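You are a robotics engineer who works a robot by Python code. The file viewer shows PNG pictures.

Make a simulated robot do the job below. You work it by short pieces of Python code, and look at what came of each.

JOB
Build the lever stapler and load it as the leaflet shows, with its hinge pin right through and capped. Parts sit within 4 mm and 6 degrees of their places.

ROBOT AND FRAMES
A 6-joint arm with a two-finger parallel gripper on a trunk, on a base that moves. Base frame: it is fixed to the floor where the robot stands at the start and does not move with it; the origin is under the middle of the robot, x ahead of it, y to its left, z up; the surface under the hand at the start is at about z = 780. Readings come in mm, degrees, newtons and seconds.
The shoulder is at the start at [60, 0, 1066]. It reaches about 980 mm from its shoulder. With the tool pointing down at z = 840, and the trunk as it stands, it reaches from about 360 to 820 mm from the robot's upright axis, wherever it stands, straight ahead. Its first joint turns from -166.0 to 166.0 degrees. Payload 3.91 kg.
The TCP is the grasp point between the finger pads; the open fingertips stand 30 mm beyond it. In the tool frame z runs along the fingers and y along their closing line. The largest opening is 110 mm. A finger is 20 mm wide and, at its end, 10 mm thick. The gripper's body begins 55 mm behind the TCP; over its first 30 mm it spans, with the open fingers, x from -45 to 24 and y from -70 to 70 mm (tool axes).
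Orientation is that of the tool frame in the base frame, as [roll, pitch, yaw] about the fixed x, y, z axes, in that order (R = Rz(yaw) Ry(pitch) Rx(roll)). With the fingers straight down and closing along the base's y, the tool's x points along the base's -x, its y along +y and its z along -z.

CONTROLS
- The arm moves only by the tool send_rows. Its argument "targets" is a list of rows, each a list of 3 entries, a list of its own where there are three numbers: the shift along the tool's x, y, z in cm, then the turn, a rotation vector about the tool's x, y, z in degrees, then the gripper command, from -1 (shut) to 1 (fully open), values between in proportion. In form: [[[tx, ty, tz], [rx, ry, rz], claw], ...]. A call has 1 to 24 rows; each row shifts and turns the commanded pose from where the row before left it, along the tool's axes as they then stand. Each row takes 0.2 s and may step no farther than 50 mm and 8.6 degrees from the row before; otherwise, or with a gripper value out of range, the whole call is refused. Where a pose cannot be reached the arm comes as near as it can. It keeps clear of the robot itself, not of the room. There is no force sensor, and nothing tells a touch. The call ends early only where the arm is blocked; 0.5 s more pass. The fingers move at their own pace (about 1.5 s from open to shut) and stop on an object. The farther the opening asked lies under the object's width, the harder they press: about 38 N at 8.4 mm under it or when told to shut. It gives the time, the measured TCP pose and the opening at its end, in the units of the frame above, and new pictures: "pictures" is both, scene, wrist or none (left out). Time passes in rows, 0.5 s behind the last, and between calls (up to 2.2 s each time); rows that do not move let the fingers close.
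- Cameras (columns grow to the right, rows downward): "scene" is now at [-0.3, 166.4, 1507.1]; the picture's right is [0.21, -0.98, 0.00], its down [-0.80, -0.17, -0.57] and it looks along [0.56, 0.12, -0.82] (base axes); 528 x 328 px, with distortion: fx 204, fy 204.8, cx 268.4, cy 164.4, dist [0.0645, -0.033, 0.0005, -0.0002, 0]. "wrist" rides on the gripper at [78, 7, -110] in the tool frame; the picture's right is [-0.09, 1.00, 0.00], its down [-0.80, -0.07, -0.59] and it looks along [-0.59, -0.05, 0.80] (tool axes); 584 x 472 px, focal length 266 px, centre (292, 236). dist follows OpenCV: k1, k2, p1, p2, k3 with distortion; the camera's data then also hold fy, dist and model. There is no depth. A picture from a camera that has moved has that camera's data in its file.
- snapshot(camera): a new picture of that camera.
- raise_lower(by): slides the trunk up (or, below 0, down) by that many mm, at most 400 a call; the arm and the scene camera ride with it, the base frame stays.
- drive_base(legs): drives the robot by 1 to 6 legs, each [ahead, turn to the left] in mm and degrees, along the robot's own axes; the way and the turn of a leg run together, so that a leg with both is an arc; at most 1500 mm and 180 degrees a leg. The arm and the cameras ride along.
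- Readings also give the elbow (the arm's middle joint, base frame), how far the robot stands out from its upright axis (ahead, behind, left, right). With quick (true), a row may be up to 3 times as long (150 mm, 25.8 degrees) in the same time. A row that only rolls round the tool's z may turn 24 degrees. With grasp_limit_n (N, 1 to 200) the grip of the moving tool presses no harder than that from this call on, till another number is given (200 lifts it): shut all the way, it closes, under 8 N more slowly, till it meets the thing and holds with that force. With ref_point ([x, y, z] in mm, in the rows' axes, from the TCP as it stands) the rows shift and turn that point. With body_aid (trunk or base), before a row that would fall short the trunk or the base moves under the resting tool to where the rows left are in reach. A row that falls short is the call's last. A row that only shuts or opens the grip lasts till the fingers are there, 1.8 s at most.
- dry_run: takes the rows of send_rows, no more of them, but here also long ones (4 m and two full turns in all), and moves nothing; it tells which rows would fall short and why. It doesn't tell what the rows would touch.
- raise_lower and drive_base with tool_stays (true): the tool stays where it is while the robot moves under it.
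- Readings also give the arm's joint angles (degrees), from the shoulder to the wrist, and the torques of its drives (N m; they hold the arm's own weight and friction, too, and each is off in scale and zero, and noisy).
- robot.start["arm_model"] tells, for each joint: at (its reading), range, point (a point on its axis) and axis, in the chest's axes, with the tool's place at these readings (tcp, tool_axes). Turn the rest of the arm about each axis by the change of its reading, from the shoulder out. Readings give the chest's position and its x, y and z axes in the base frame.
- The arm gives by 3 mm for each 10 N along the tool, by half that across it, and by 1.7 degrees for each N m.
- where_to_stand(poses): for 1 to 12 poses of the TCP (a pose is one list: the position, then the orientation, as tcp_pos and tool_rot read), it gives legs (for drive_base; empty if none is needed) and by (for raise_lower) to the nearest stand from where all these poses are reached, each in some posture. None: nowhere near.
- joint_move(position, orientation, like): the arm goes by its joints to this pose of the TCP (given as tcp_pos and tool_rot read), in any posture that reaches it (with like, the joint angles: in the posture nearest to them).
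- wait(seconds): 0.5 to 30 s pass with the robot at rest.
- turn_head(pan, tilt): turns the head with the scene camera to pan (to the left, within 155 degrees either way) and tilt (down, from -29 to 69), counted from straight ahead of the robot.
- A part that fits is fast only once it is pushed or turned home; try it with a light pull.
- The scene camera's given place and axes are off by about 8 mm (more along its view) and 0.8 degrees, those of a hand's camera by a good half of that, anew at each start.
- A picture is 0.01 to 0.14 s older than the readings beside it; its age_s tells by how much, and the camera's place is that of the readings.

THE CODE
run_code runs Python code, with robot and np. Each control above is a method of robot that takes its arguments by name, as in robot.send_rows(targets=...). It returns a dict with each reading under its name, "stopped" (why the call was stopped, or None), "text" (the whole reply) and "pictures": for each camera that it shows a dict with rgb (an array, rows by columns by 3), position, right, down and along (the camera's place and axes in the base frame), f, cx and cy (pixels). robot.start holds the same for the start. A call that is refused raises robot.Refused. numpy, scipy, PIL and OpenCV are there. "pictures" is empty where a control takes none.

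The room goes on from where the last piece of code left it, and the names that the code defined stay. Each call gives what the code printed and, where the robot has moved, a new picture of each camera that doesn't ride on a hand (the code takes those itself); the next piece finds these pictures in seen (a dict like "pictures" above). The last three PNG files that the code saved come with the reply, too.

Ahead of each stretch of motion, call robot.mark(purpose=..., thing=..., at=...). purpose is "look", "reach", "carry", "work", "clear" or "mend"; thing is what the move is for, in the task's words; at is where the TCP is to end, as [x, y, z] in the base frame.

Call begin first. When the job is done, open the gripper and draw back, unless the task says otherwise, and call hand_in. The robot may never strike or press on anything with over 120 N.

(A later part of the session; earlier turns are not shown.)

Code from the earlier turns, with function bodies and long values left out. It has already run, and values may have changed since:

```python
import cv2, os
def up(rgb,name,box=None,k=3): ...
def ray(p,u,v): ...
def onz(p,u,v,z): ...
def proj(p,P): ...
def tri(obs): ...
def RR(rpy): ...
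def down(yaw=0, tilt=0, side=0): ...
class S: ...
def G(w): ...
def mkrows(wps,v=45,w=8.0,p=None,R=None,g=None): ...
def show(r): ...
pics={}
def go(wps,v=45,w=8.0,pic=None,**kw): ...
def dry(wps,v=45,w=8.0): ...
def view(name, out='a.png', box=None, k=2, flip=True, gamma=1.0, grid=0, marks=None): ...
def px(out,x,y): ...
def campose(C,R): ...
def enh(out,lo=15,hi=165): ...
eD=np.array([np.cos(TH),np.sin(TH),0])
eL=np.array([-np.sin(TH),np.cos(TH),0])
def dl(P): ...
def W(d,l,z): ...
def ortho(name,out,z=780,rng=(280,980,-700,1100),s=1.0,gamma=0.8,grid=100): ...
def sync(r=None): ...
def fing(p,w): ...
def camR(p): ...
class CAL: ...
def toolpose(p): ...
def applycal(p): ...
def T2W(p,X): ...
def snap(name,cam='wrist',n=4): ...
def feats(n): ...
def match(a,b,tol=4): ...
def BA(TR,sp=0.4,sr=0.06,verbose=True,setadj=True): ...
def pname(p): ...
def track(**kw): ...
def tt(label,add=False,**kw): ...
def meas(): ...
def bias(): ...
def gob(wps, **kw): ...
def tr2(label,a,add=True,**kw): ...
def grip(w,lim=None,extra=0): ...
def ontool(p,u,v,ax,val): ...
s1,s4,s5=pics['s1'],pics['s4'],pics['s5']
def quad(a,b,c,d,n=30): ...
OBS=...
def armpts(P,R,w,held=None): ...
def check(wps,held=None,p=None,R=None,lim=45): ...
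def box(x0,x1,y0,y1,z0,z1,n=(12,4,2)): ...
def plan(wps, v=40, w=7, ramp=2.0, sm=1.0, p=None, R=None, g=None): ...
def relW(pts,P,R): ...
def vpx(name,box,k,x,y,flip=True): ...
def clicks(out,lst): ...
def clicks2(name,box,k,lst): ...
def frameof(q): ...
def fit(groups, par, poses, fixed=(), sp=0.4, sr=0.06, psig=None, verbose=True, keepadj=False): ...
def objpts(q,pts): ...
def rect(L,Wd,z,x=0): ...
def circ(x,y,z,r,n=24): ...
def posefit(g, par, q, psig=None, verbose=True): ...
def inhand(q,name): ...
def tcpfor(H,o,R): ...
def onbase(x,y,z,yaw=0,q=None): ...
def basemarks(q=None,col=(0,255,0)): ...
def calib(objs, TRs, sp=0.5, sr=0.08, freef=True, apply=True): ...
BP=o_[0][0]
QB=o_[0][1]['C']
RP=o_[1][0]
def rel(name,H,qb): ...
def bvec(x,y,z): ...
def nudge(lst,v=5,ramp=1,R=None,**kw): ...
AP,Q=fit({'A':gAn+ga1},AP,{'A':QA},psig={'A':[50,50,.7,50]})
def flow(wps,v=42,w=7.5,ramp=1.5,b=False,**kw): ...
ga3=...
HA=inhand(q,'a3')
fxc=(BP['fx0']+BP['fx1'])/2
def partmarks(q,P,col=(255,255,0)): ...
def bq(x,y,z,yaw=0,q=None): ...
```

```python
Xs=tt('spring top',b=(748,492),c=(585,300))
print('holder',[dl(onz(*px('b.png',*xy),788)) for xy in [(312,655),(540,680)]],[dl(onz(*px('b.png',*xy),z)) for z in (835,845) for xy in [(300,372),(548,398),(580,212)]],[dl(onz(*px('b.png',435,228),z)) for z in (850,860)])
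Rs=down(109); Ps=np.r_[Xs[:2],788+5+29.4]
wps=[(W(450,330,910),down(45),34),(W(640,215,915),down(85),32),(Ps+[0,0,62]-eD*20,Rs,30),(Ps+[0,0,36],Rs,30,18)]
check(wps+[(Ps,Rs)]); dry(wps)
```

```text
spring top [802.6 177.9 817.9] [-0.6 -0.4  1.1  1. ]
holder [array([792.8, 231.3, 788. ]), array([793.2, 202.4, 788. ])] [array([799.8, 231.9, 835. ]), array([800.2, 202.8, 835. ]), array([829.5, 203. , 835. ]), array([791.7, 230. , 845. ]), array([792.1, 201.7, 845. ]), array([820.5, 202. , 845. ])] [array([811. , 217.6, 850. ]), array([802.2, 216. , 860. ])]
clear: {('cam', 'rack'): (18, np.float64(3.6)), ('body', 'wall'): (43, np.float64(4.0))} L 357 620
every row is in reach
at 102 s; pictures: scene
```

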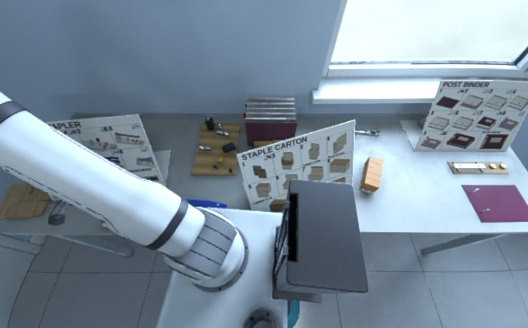

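```python
Rs=down(104); Ps=W(803,179,822.5)
wps=[(W(450,330,910),down(45),34),(W(640,225,915),down(80),32),(Ps+[0,0,72]-eD*25+eL*4,Rs,30),(Ps+[0,0,40],Rs,30,18)]
check(wps+[(Ps,Rs)])
robot.mark(purpose='reach',thing='spring',at=[float(x) for x in Ps])
flow(wps,44,7.5,1.5)
snap('p1')
view('p1','a.png',(220,140,370,290),8,gamma=.7); view('p1','b.png',(0,0,584,330),3,gamma=.7)
```

```text
clear: {('cam', 'rack'): (20, np.float64(4.1)), ('body', 'wall'): (40, np.float64(5.0))} L 357 620
rows 16 t 105.5 at [802.7 180.3 859.8] miss [-0.3  1.3 -2.7] [ 0.2  0.1 -0.3] lag [-0.3  1.3 -2.7] w 30.3 
   q [74.7, 54.4, 0.0, 86.4, 0.1, 39.1, -75.0] tq [0.54, -25.66, 0.56, -6.5, -0.26, -0.12, 0.07]
at 106 s; pictures: scene, a.png, b.png
```

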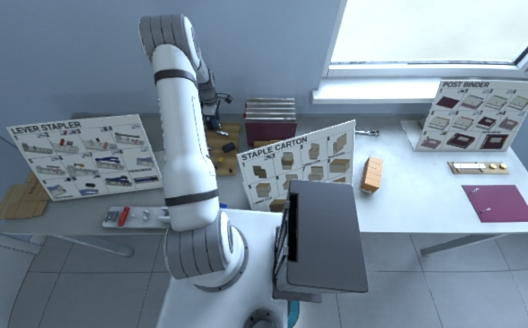

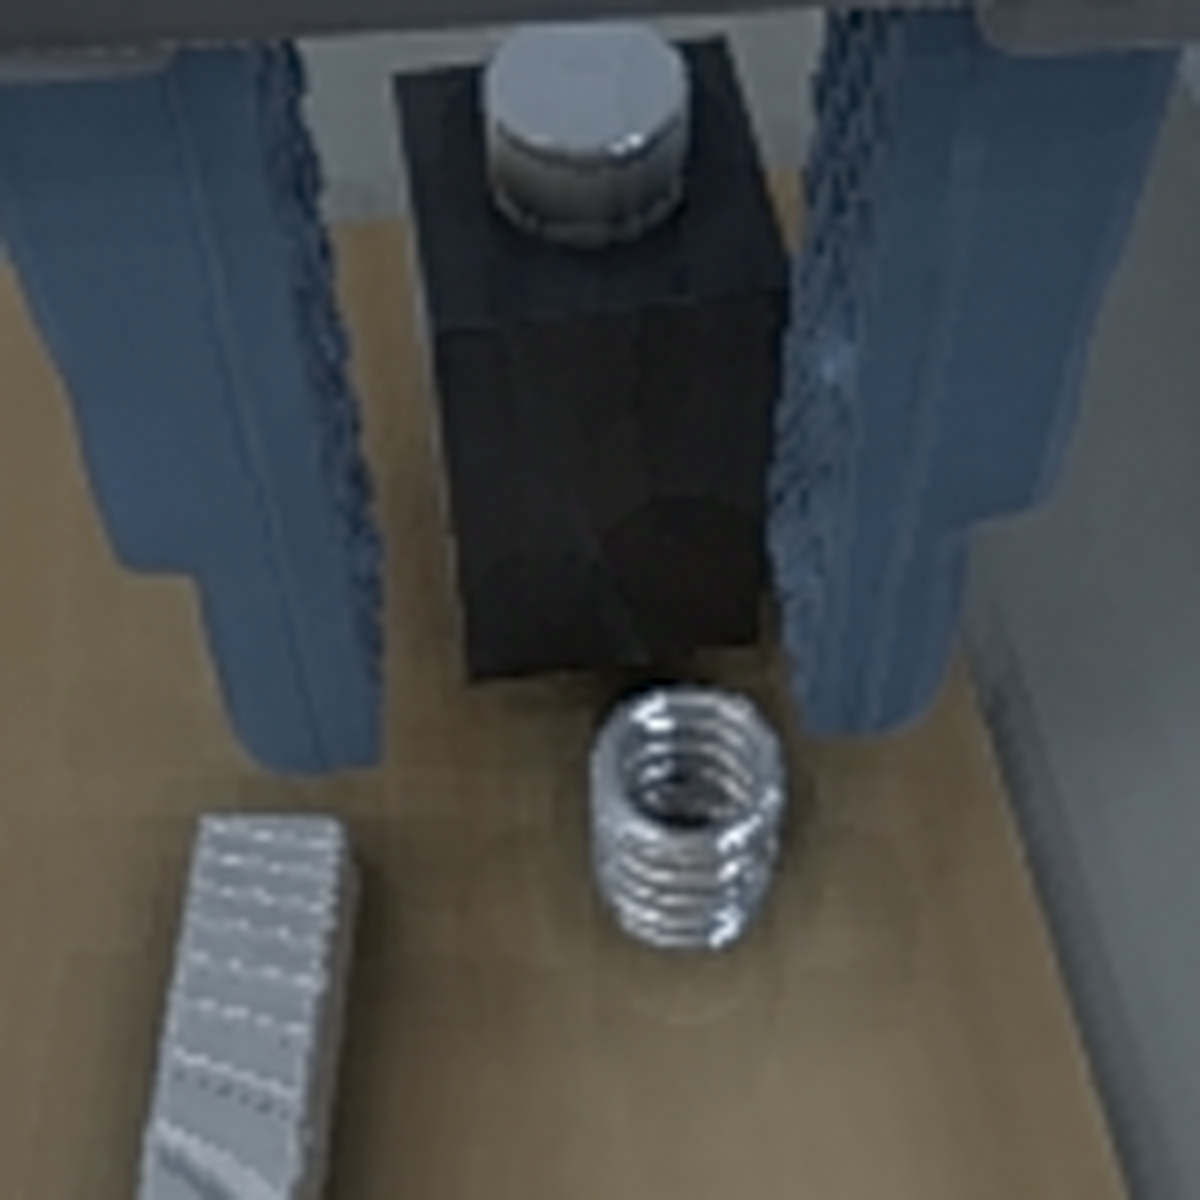

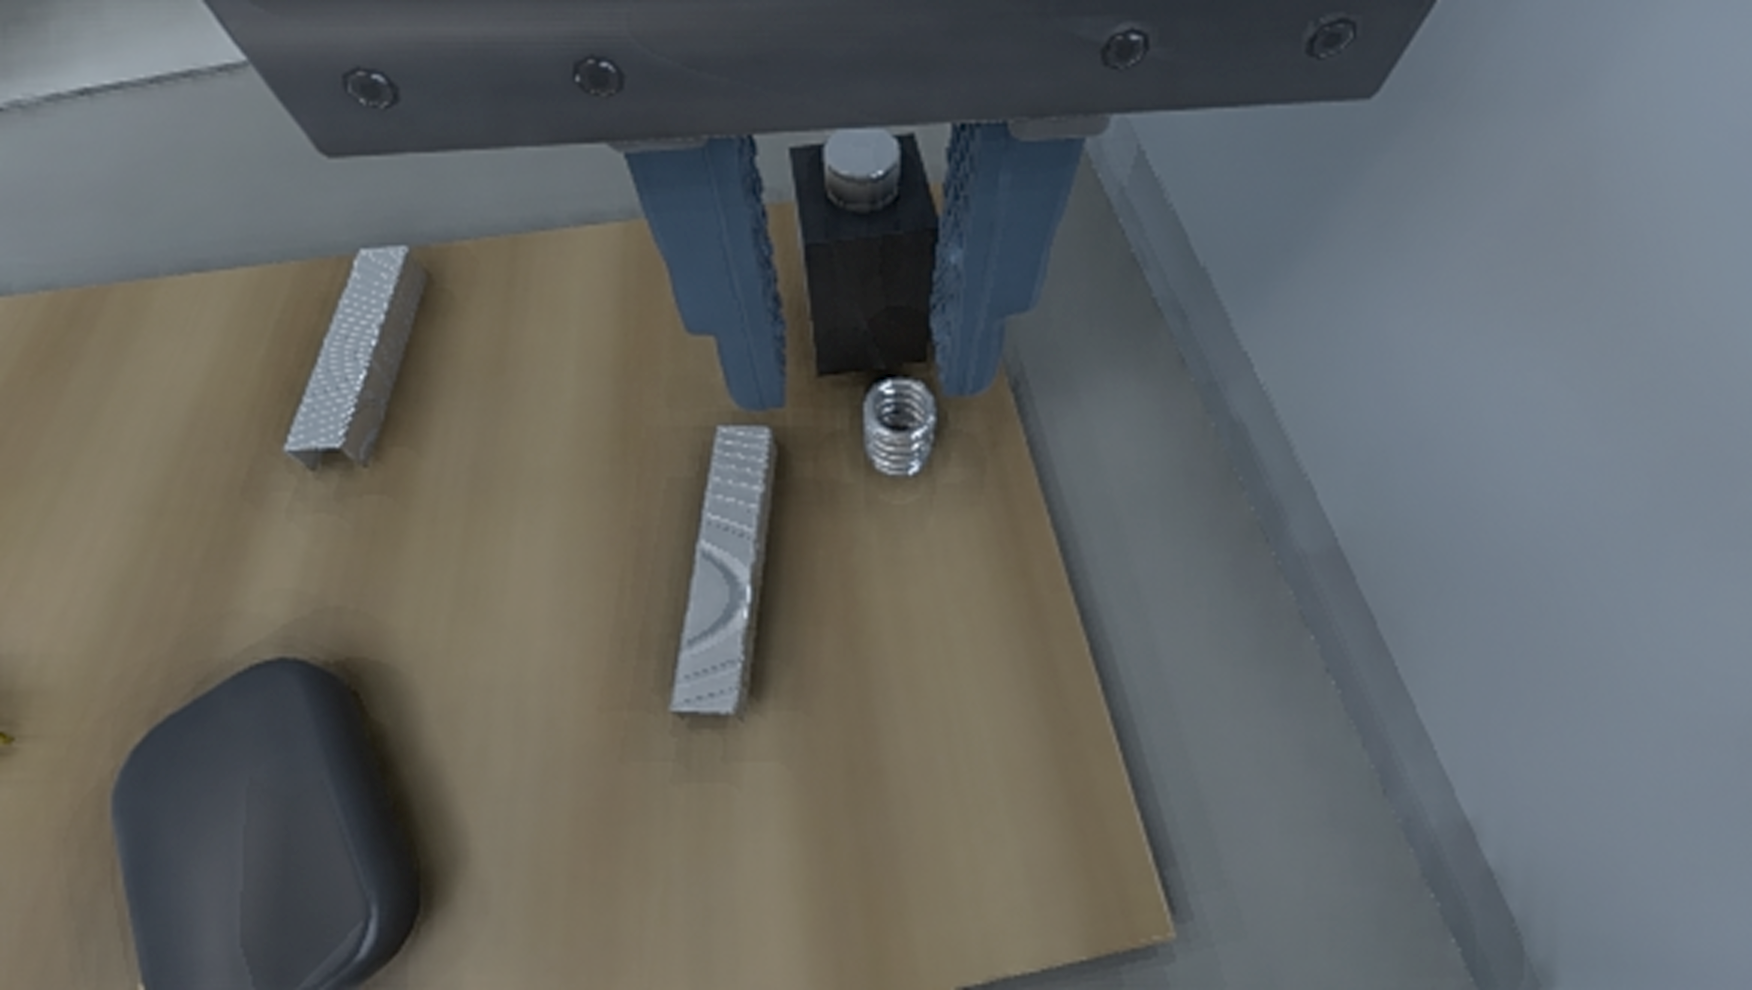

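```python
view('o1','b.png',(250,215,330,280),14,gamma=.7)
Xs=tt('spring top',a=(688,768),b=(748,492))
Xpin=tt('pin top',a=(588,82),b=(435,228))
tt('holder corner',a=(435,332),b=(548,398)); tt('holder corner2',a=(392,74),b=(300,372)); tt('holder foot',a=(470,686),b=(540,680))
cy=lambda X,z,r:(X*[1,1,0]+np.array(circ(0,0,z,r)),(0,255,0),'l')
view('p1','c.png',(240,150,340,290),10,gamma=.7,marks=[cy(Xs,Xs[2],8.2),cy(Xs,788,8.2),cy(Xpin,Xpin[2],7.5),cy(Xpin,Xpin[2]-12,7.5)])
```

```text
spring top [811.1 179.3 808.1] [ 0.1 -0.2  0.1  0.1]
pin top [809.1 217.3 852.5] [ 0.2 -0.4  0.1  0.2]
holder corner [794.4 202.2 842.6] [ 0.3 -0.5  0.1  0.2]
holder corner2 [794.1 230.8 842.7] [ 0.4 -0.7  0.2  0.3]
holder foot [794.1 202.6 786.9] [ 0.1 -0.2  0.1  0.1]
at 106 s; pictures: b.png, c.png
```

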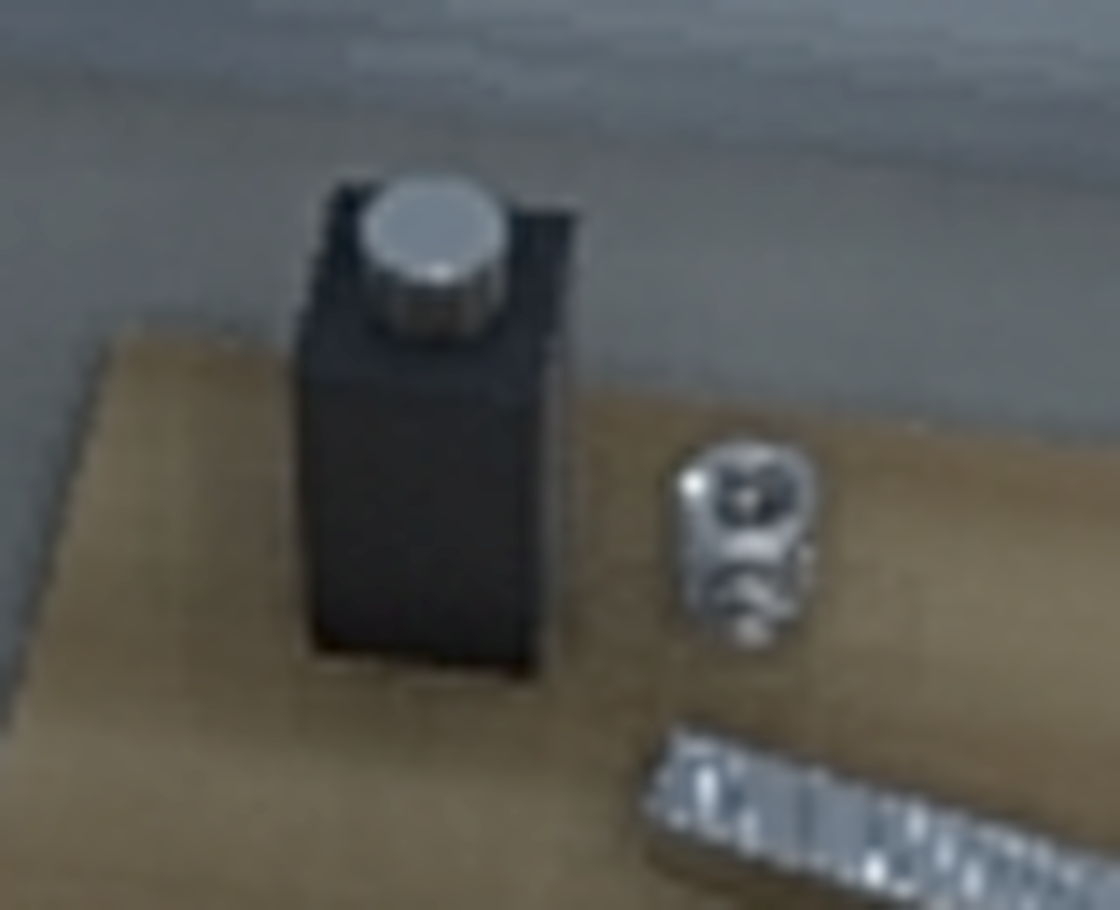

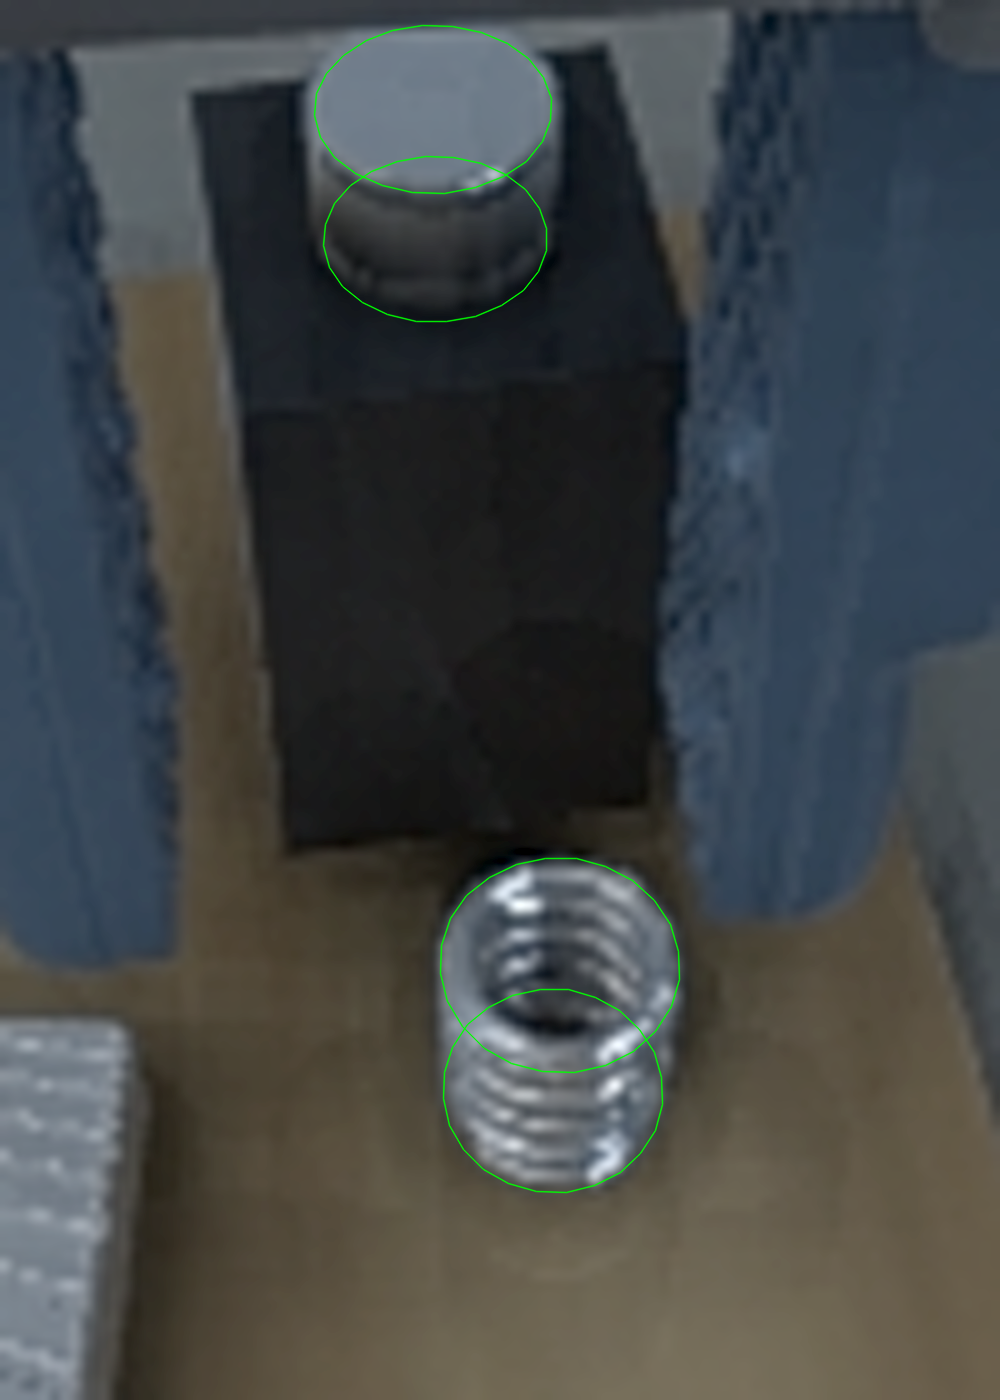

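```python
Ps=np.r_[Xs[:2],822.5]
flow([(Ps+[0,0,24],Rs,30,14),(Ps,Rs,28,12)],20,7,1)
grip(0,lim=12)
snap('p2')
view('p2','c.png',(240,150,340,290),10,gamma=.7,marks=[cy(Xs,Xs[2],8.2),cy(Xs,788,8.2)])
```

```text
rows 5 t 106.9 at [811.9 180.1 822.7] miss [0.9 0.8 0.2] [ 0.2  0.1 -0.5] lag [0.9 0.8 0.2] w 28.3 
   q [74.9, 59.4, 0.0, 82.8, 0.1, 37.7, -75.2] tq [0.96, -26.41, 0.56, -6.52, -0.23, -0.09, -0.02]
t 108.2 tcp [709.4 433.2 822.1] rot [179.9, 0.1, -76.3] w 15.8 stopped None
   err [ 0.9 -0.4 -0.4] [ 0.1  0.1 -0.3] q [74.9, 59.5, 0.0, 82.7, 0.1, 37.8, -75.1] tq [0.79, -26.02, 0.56, -6.61, -0.25, 0.02, 0.0]
at 108 s; pictures: scene, c.png
```

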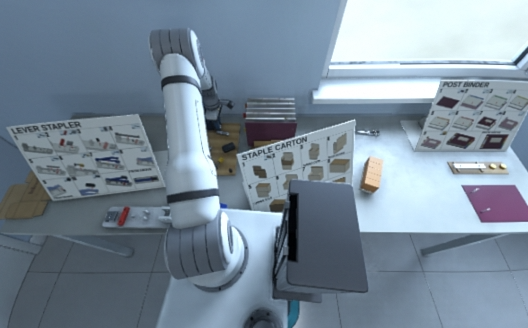

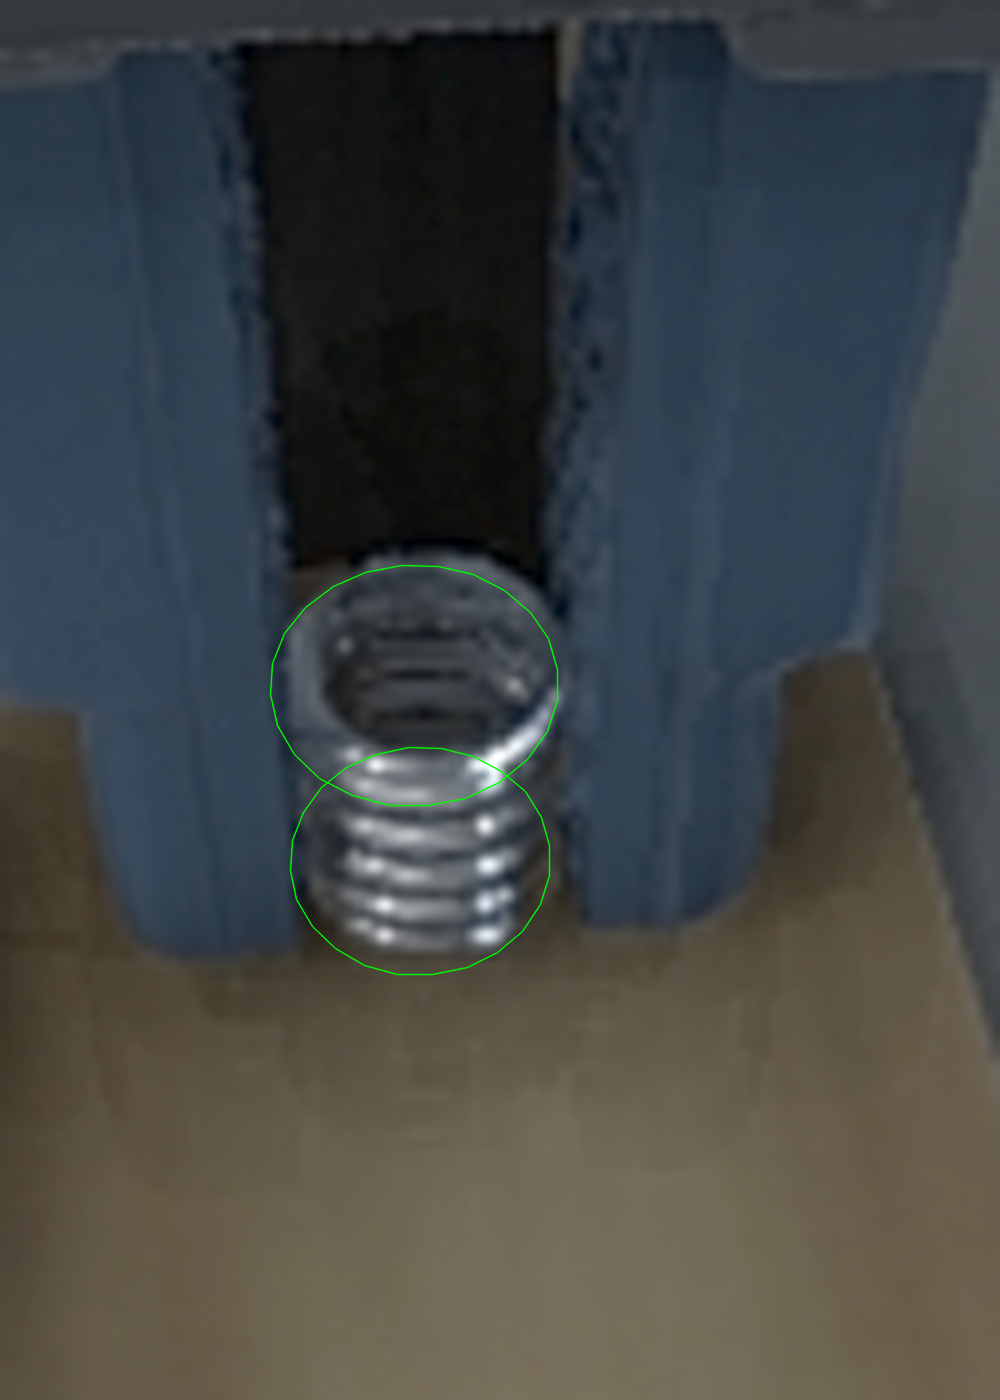

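```python
Xt=onz(*px('c.png',427,674),808.6); HS=inhand([*dl([Xt[0],Xt[1],787.5]),85],'p2'); print(HS[0])
P,Rt=tcpfor(HS,*onbase(BP['sx'],0,19,0))
wps=[(S.p+[0,0,35]-eD*3,None),(W(740,185,885),None),(W(600,230,905),None),(W(420,335,915),Rt),(P+[0,0,50]-eL*22,Rt),(P+[0,0,12],Rt,None,25),(P,Rt,None,7)]
check(wps)
robot.mark(purpose='carry',thing='spring',at=[float(x) for x in P-[0,0,19]])
flow(wps,44,7.5,1.5)
snap('p3'); rel('p3',HS,QB); print(BP['sx'])
view('p3','a.png',(200,20,380,280),5,gamma=.8,marks=basemarks()+partmarks(bq(BP['gx'],0,0,-90),RP))
```

```text
[ 0.9  0.  35.2]
clear: {('fore', 'wall'): (37, np.float64(0.0)), ('cam', 'rack'): (21, np.float64(1.1)), ('body', 'wall'): (32, np.float64(0.1))} L 340 628
rows 18 t 112.1 at [363.2 441.2 852. ] miss [ 0.3  2.5 -0.7] [ 0.   0.1 -0.1] lag [ 0.3  2.5 -0.7] w 15.8 
   q [18.9, 39.5, 0.0, 128.1, 1.1, 12.3, -23.4] tq [1.14, -18.63, 0.48, -3.25, -0.12, -0.12, -0.04]
part in base frame [137.9, -0.2, 18.27] [0.15, -0.03, -0.05]
135.34
at 112 s; pictures: scene, a.png
```

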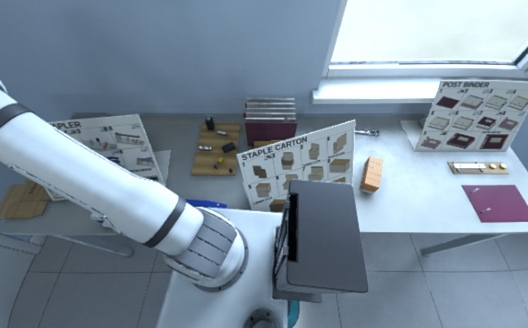

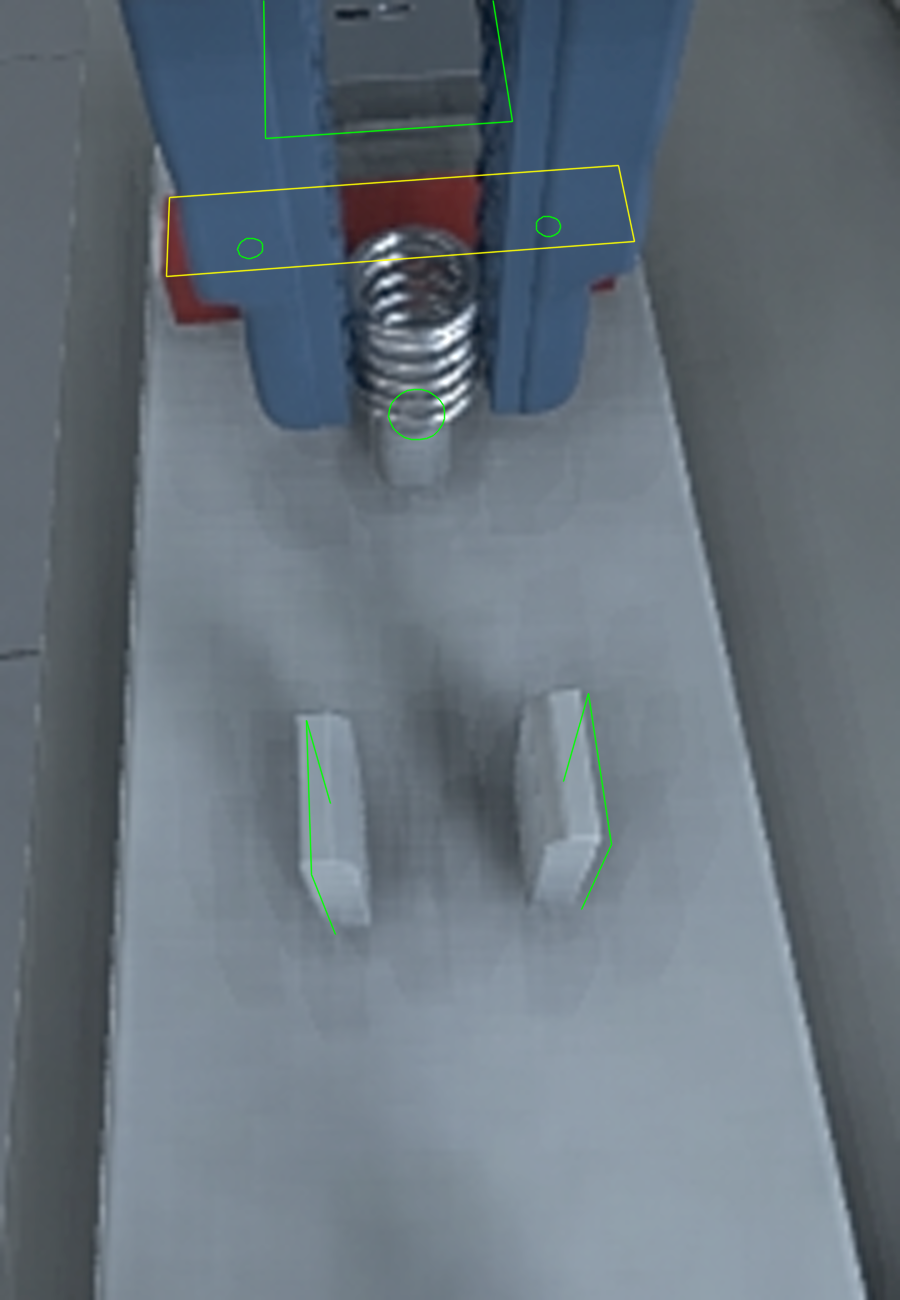

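```python
gp3=clicks('a.png',[('px1,po,ph',296,716),('px0,po,ph',300,865),('px1,-po,ph',580,689),('px0,-po,ph',600,835),('px0,pi,0',369,924),('px0,-pi,0',531,904),('px0,-po,0',571,901),('gx-6.7,32.5,0',176,324),('gx-6.7,-32.5,0',613,289)])
qb=posefit(gp3,BP,QB,[50,50,.6,.3]); rel('p3',HS,qb)
t,Rt_=toolpose(pics['p3']); ob,Rb_=frameof(qb); cur=Rb_.inv().apply(t+Rt_.apply(HS[0])-ob)
nudge([((BP['sx']-cur[0])+.7,-cur[1],-3.2)],3)
snap('p4'); rel('p4',HS,qb)
view('p4','a.png',(230,60,360,240),8,gamma=.8,marks=basemarks(qb)+[(objpts(qb,circ(BP['sx'],0,0,5)),(255,0,0),'l')])
```

```text
pose [358.89, 303.41, 798.27, 88.8] rms 0.29 []
part in base frame [137.11, -1.24, 18.55] [0.15, -0.03, -0.21]
rows 3 t 113.0 at [361.7 438.5 850.6] miss [0.  0.8 1. ] None lag [0.  0.8 1. ] w 15.8 
   q [18.7, 39.8, 0.0, 128.6, 1.1, 11.6, -23.3] tq [0.46, -18.62, 0.44, -3.21, -0.25, -0.1, 0.05]
part in base frame [134.27, 0.28, 17.1] [0.13, 0.01, -0.25]
at 113 s; pictures: scene, a.png
```

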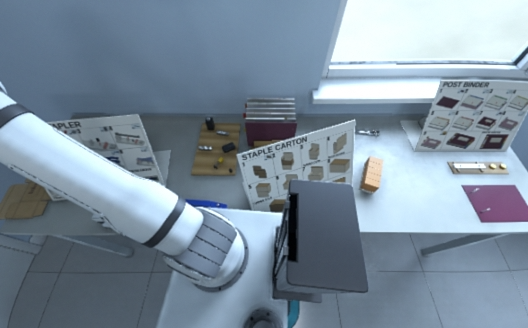

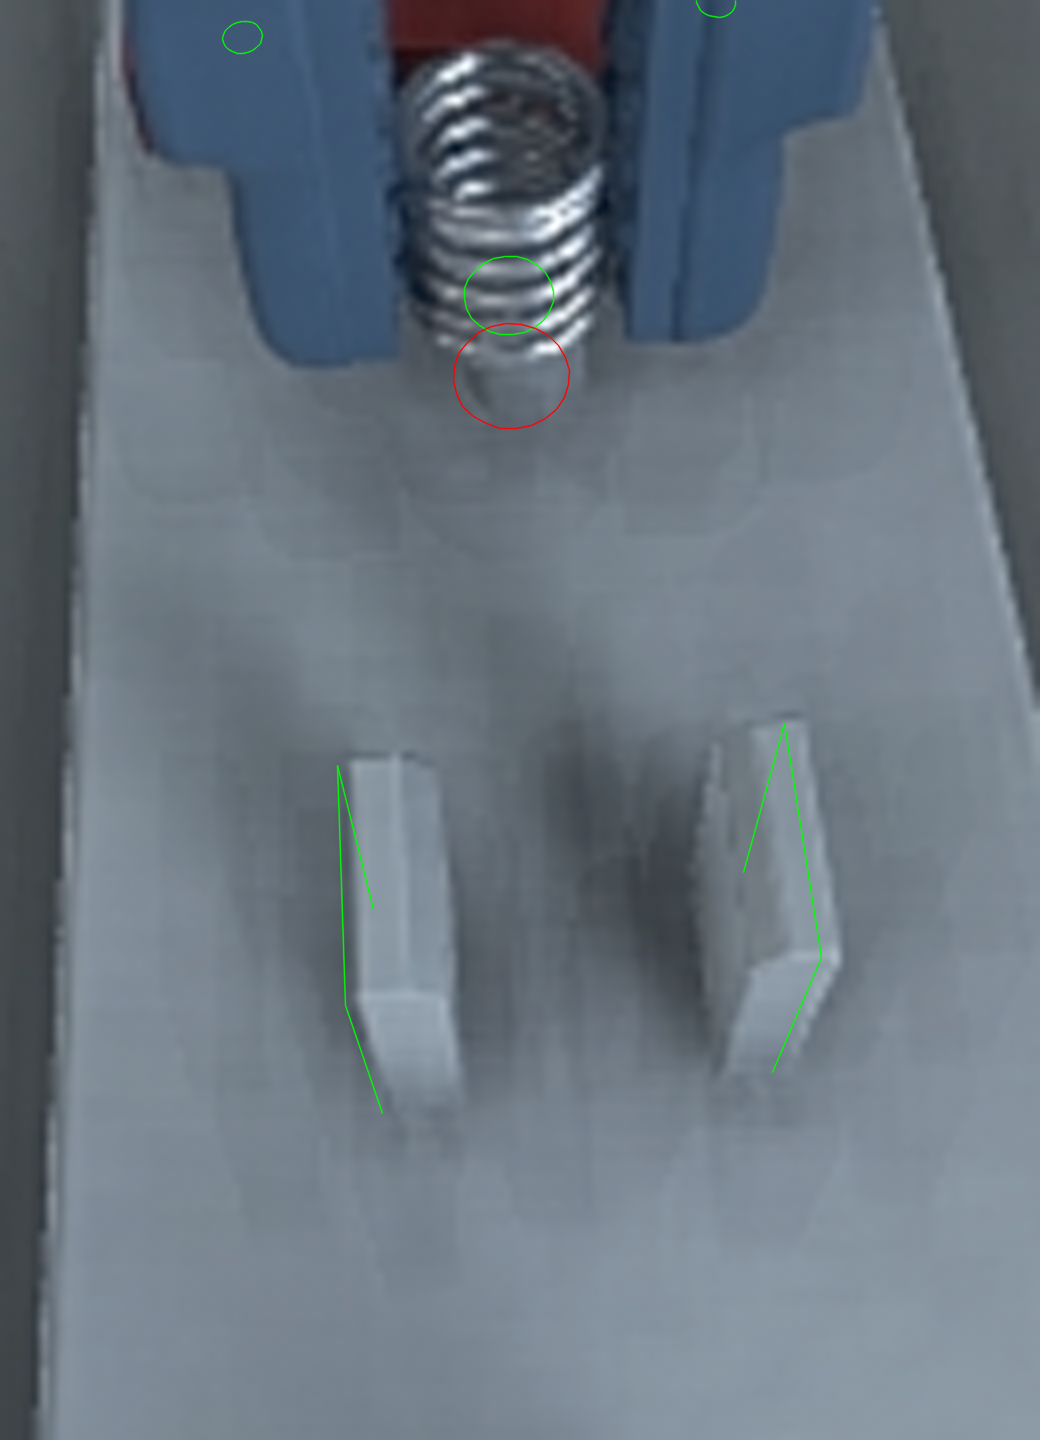

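```python
def rawcam(n):
    p=dict(pics[n]); p.pop('adj',None); applycal(p); return p
def gray4(n):
    p=pics[n]
    if 'g4' not in p: p['g4']=cv2.resize(cv2.cvtColor(p['rgb'],cv2.COLOR_RGB2GRAY).astype(np.float32),None,fx=4,fy=4,interpolation=cv2.INTER_CUBIC)
    return p['g4']
def retrack(g,qold,new,par=None,qnew=None,h=5,s=5,thr=.8):
    par=BP if par is None else par; qnew=qold if qnew is None else qnew; out=[]; pb=rawcam(new)
    oa,Ra_=frameof(qold); ob,Rb_=frameof(qnew)
    for n,u,v,ex in g:
        pa=rawcam(n); X=np.array(eval('('+ex+')',{},dict(par)),float); loc=X+np.array([[0,0,0],[2,0,0],[0,2,0]])
        A=proj(pa,oa+Ra_.apply(loc)); B=proj(pb,ob+Rb_.apply(loc))
        M=np.c_[A[1]-A[0],A[2]-A[0]]@np.linalg.inv(np.c_[B[1]-B[0],B[2]-B[0]])
        gx,gy=np.meshgrid(np.arange(-4*h,4*h+1)/4,np.arange(-4*h,4*h+1)/4)
        T=cv2.remap(gray4(n),((u+M[0,0]*gx+M[0,1]*gy+.5)*4-.5).astype(np.float32),((v+M[1,0]*gx+M[1,1]*gy+.5)*4-.5).astype(np.float32),cv2.INTER_LINEAR)
        gx,gy=np.meshgrid(np.arange(-4*(h+s),4*(h+s)+1)/4,np.arange(-4*(h+s),4*(h+s)+1)/4)
        I=cv2.remap(gray4(new),((B[0,0]+gx+.5)*4-.5).astype(np.float32),((B[0,1]+gy+.5)*4-.5).astype(np.float32),cv2.INTER_LINEAR)
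        C=cv2.matchTemplate(I,T,cv2.TM_CCOEFF_NORMED); j,i=np.unravel_index(C.argmax(),C.shape)
        if C.max()>thr and 0<i<8*s and 0<j<8*s: out.append((new,B[0,0]+i/4-s,B[0,1]+j/4-s,ex))
    print('tracked',len(out),'of',len(g)); return out
def relv(name,H,qb):
    t,Rt=toolpose(pics[name]); o=t+Rt.apply(H[0]); R=Rt*H[1]; ob,Rb_=frameof(qb); a=Rb_.inv().apply(o-ob); b=(Rb_.inv()*R).as_euler('xyz',degrees=True)
    print('part in base frame',np.round(a,2).tolist(),np.round(b,2).tolist()); return a,b
gp4=retrack(gp3,qb,'p4'); qb4=posefit(gp4,BP,qb,[50,50,.6,.3]); cur,_=relv('p4',HS,qb4)
for i in range(4):
    r=robot.snapshot(camera='wrist'); print(r.get('t'),dl(toolpose(dict(r['pictures']['wrist']))[0]),r['text'][:60])
snap('p4b'); g_=retrack(gp3,qb,'p4b'); q_=posefit(g_,BP,qb,[50,50,.6,.3]); relv('p4b',HS,q_)
```

```text
tracked 9 of 9
pose [359.93, 303.52, 798.48, 88.83] rms 0.73 [('px0,-po,0', [1.0, -2.0]), ('gx-6.7,-32.5,0', [0.5, 1.4])]
part in base frame [134.14, 1.22, 16.89] [0.13, 0.01, -0.29]
None [361.7 438.5 850.6] taken
None [361.7 438.5 850.6] taken
None [361.7 438.5 850.6] taken
None [361.7 438.5 850.6] taken
tracked 9 of 9
pose [359.82, 303.52, 798.34, 88.76] rms 0.74 [('px0,-po,0', [1.1, -2.1]), ('gx-6.7,-32.5,0', [0.4, 1.3])]
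part in base frame [134.14, 1.28, 17.03] [0.13, 0.01, -0.22]
at 113 s; pictures: none, as the robot has not moved
```

```python
gp3=[o for o in gp3 if o[3] not in('px0,-po,0','gx-6.7,-32.5,0')]
nudge([(1.2,-1.2,-1.5),(1.2,-1.2,-3)],2)
snap('p5'); g_=retrack(gp3,qb,'p5'); q_=posefit(g_,BP,qb,[50,50,.6,.3]); cur,_=relv('p5',HS,q_)
if abs(cur[0]-BP['sx'])<1.1 and abs(cur[1])<1.1:
    nudge([(.6*(BP['sx']-cur[0]),-.6*cur[1],-3,3),(.6*(BP['sx']-cur[0]),-.6*cur[1],-cur[2]-1.5)],5)
    snap('p6'); g_=retrack(gp3,qb,'p6'); q_=posefit(g_,BP,qb,[50,50,.6,.3]); cur,_=relv('p6',HS,q_)
    view('p6','a.png',(230,80,360,260),8,gamma=.8,marks=basemarks(q_))
```

```text
rows 3 t 113.7 at [362.3 440.7 847.3] miss [-0.6  1.9  0.7] None lag [-0.6  1.9  0.7] w 15.8 
   q [18.8, 40.2, 0.0, 128.2, 1.1, 11.6, -23.4] tq [1.0, -18.22, 0.44, -3.5, -0.21, -0.04, -0.03]
tracked 7 of 7
pose [358.7, 303.42, 798.28, 88.73] rms 0.44 [('px1,-po,ph', [0.9, 0.7])]
part in base frame [136.58, -0.34, 13.8] [0.16, -0.07, -0.25]
at 114 s; pictures: scene
```

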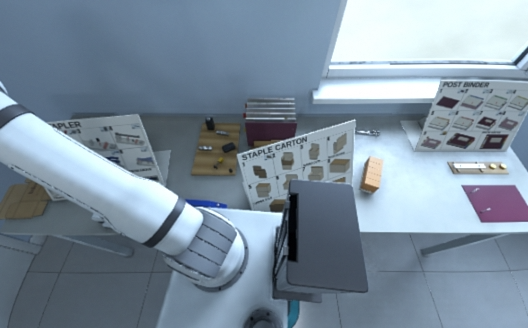

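```python
nudge([(-.5,0,-3,3),(-.5,0,-15)],5)
snap('p6'); g_=retrack(gp3,qb,'p6'); q_=posefit(g_,BP,qb,[50,50,.6,.3]); cur,_=relv('p6',HS,q_)
view('p6','a.png',(230,80,360,260),8,gamma=.8,marks=basemarks(q_))
```

```text
rows 5 t 115.0 at [360.6 438.  832.8] miss [-2.3 -0.4  1.2] None lag [-2.3 -0.4  1.2] w 15.8 
   q [18.7, 42.4, 0.0, 127.8, 1.3, 9.7, -23.6] tq [1.52, -18.73, 0.35, -3.0, -0.31, -0.02, 0.03]
tracked 7 of 7
pose [358.02, 301.56, 798.57, 88.83] rms 0.35 []
part in base frame [135.67, 0.45, -1.0] [0.21, -0.07, -0.24]
at 115 s; pictures: scene, a.png
```

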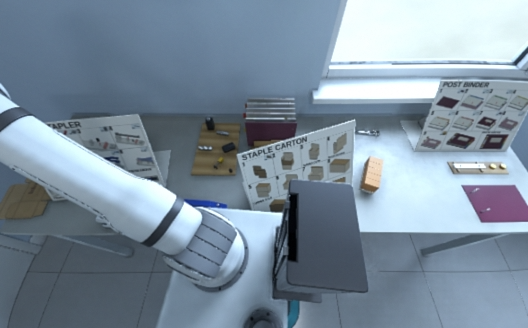

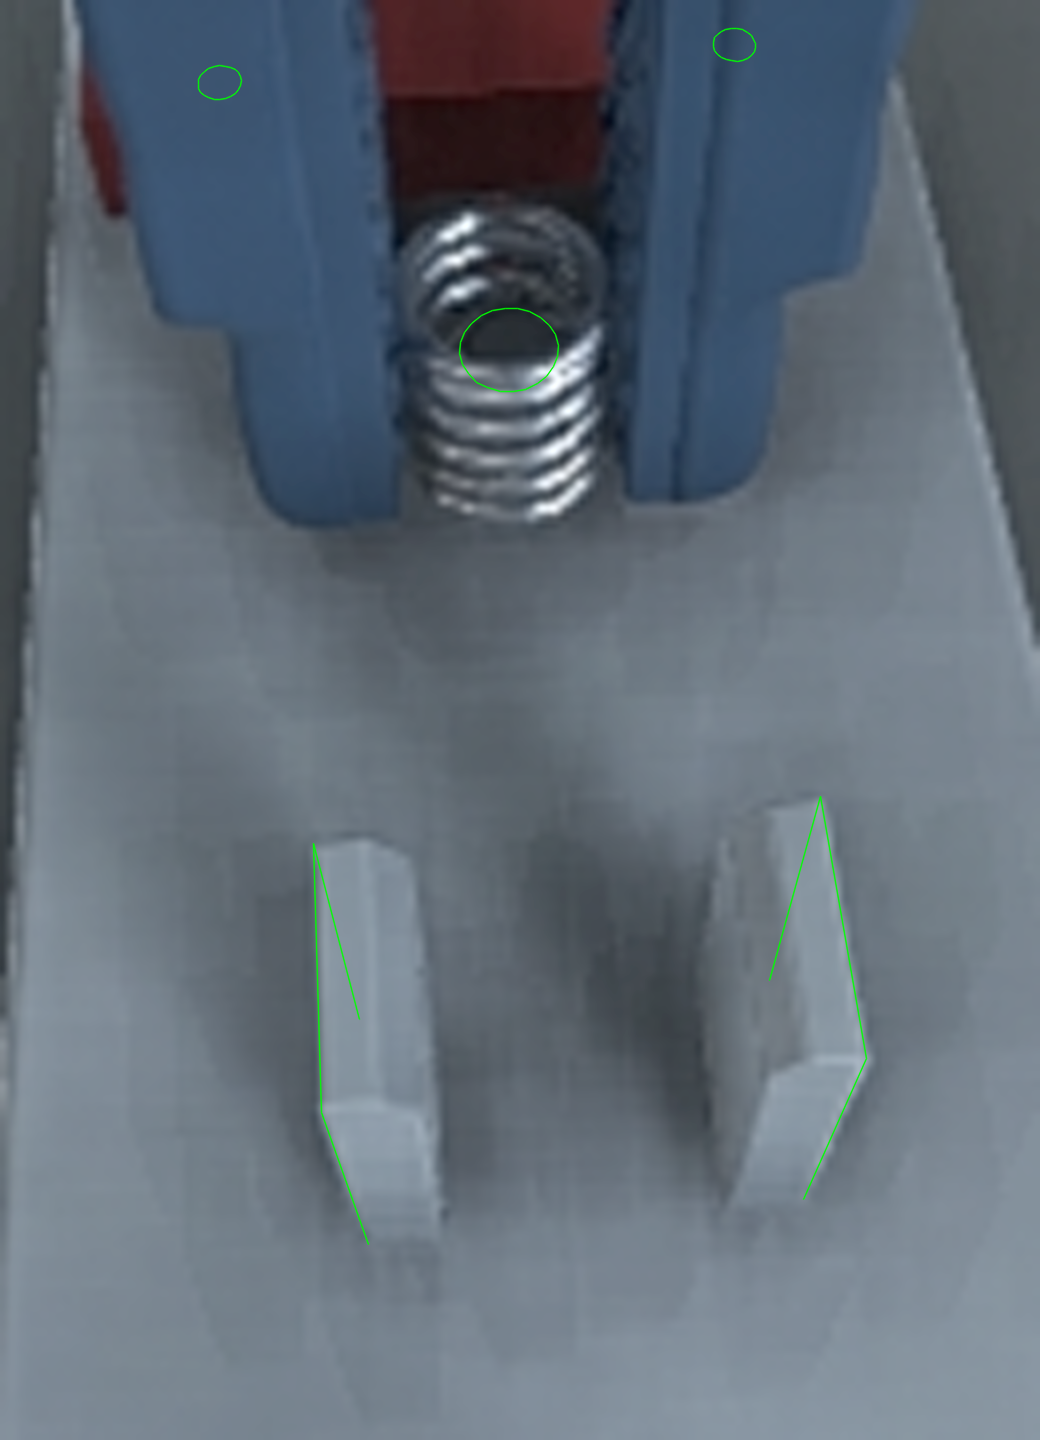

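```python
robot.mark(purpose='clear',thing='spring',at=[float(x) for x in S.p+[0,0,60]])
flow([(S.p+[0,0,2],None,26)],5,7,0.5,quiet=True)
flow([(S.p+[0,0,28],None,28),(S.p+[0,0,80]-eL*45,None,36)],35,7,1)
snap('p7')
view('p7','a.png',(190,0,400,285),5,gamma=.8,marks=basemarks(qb))
Rm_=down(101.4); Pm=W(788,-515,822)
robot.mark(purpose='reach',thing='magazine',at=[float(x) for x in Pm])
wps=[(W(470,320,1010),None),(W(620,200,1125),Rm_)]
check(wps); flow(wps,46,7.5,1.5)
r=robot.drive_base(legs=[[-195,0]]); print(r['stopped']); sync(r); print(dl(S.p),dl(list(r['robot x, y, heading'])))
wps=[(W(720,-330,1125),Rm_),(W(780,-470,1060),Rm_),(W(788,-505,950),Rm_,36),(Pm,Rm_)]
check(wps); dry(wps)
```

```text
rows 4 t 117.6 at [363.6 394.1 915.1] miss [0.8 0.8 1.6] None lag [0.8 0.8 1.6] w 39.6 
   q [21.9, 27.3, 0.0, 136.3, 0.5, 16.4, -25.9] tq [0.27, -14.76, 0.42, -4.35, -0.23, 0.05, 0.02]
clear: {} L 355 484
rows 10 t 120.1 at [ 619.3  199.9 1124.4] miss [-0.7 -0.1 -0.6] [0.3 0.3 0.2] lag [-0.7 -0.1 -0.6] w 36.3 
   q [68.1, 10.9, 0.0, 114.3, 0.3, 54.9, -66.3] tq [0.5, -13.45, 0.51, -7.99, -0.29, -0.09, 0.02]
None
[ 599.6    3.3 1123.9] [ 176.5 -180.2  103.5]
clear: {} L 481 729
every row is in reach
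at 122 s; pictures: scene, a.png
```

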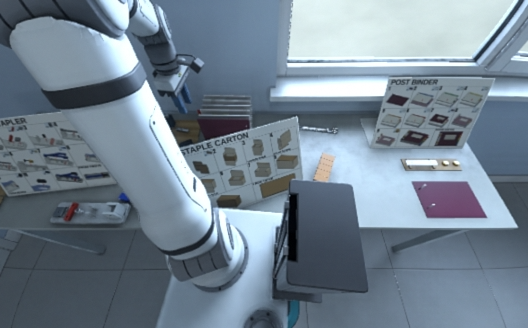

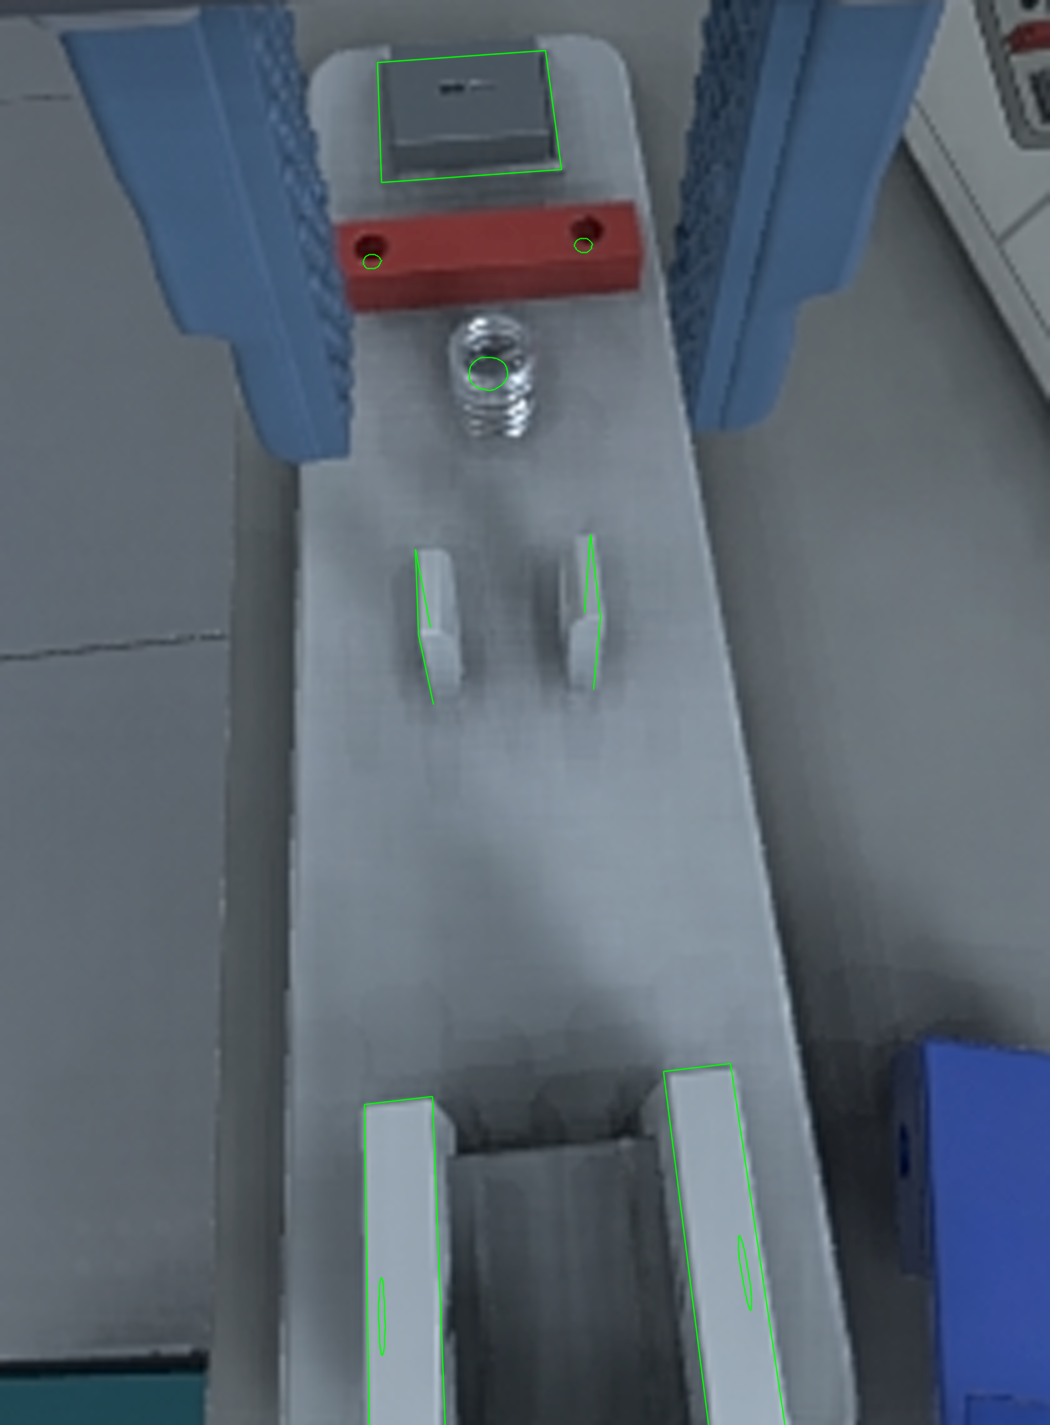

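```python
QB=qb
X,e=tri([(pics['s2'],334.8,88.3),(s4,377.7,112.7),(s5,271,101.3)]); print('sill',dl(X),np.round(np.ravel(e),1))
X2,e=tri([(pics['s2'],334.8,82.5),(s4,378.3,108.3),(s5,271.3,96.7)]); print('sill top',dl(X2),np.round(np.ravel(e),1))
```

```text
sill [ 854.3 -255.1  909.7] [ 0.5  0.5 -0.4 -0.2 -0.1 -0.4]
sill top [ 869.7 -255.5  924.5] [ 0.5  1.5  0.  -0.9 -0.4 -0.7]
at 122 s; pictures: none, as the robot has not moved
```

```python
OBS['sill']=np.r_[quad((850,-265,895),(850,-900,895),(850,-900,930),(850,-265,930),60),quad((850,-265,930),(850,-900,930),(905,-900,930),(905,-265,930),40)]
w1=[(W(690,-250,1125),down(75)),(W(745,-440,1075),down(50))]
w2=[(W(765,-490,1020),down(75)),(W(775,-512,945),Rm_,36)]
check(w1+w2)
flow(w1,46,7.5,1.5); snap('m1')
view('m1','a.png',(0,0,584,330),3,gamma=.9)
```

```text
clear: {('body', 'sill'): (41, np.float64(4.0))} L 481 710
rows 12 t 124.8 at [ 744.1 -441.9 1075.7] miss [-0.9 -1.9  0.7] [ 0.4  0.2 -0.2] lag [-0.9 -1.9  0.7] w 36.3 
   q [114.4, 41.9, 0.0, 72.3, 0.2, 66.2, -60.7] tq [0.68, -24.79, 0.43, -8.53, -0.3, -0.08, -0.02]
at 125 s; pictures: scene, a.png
```

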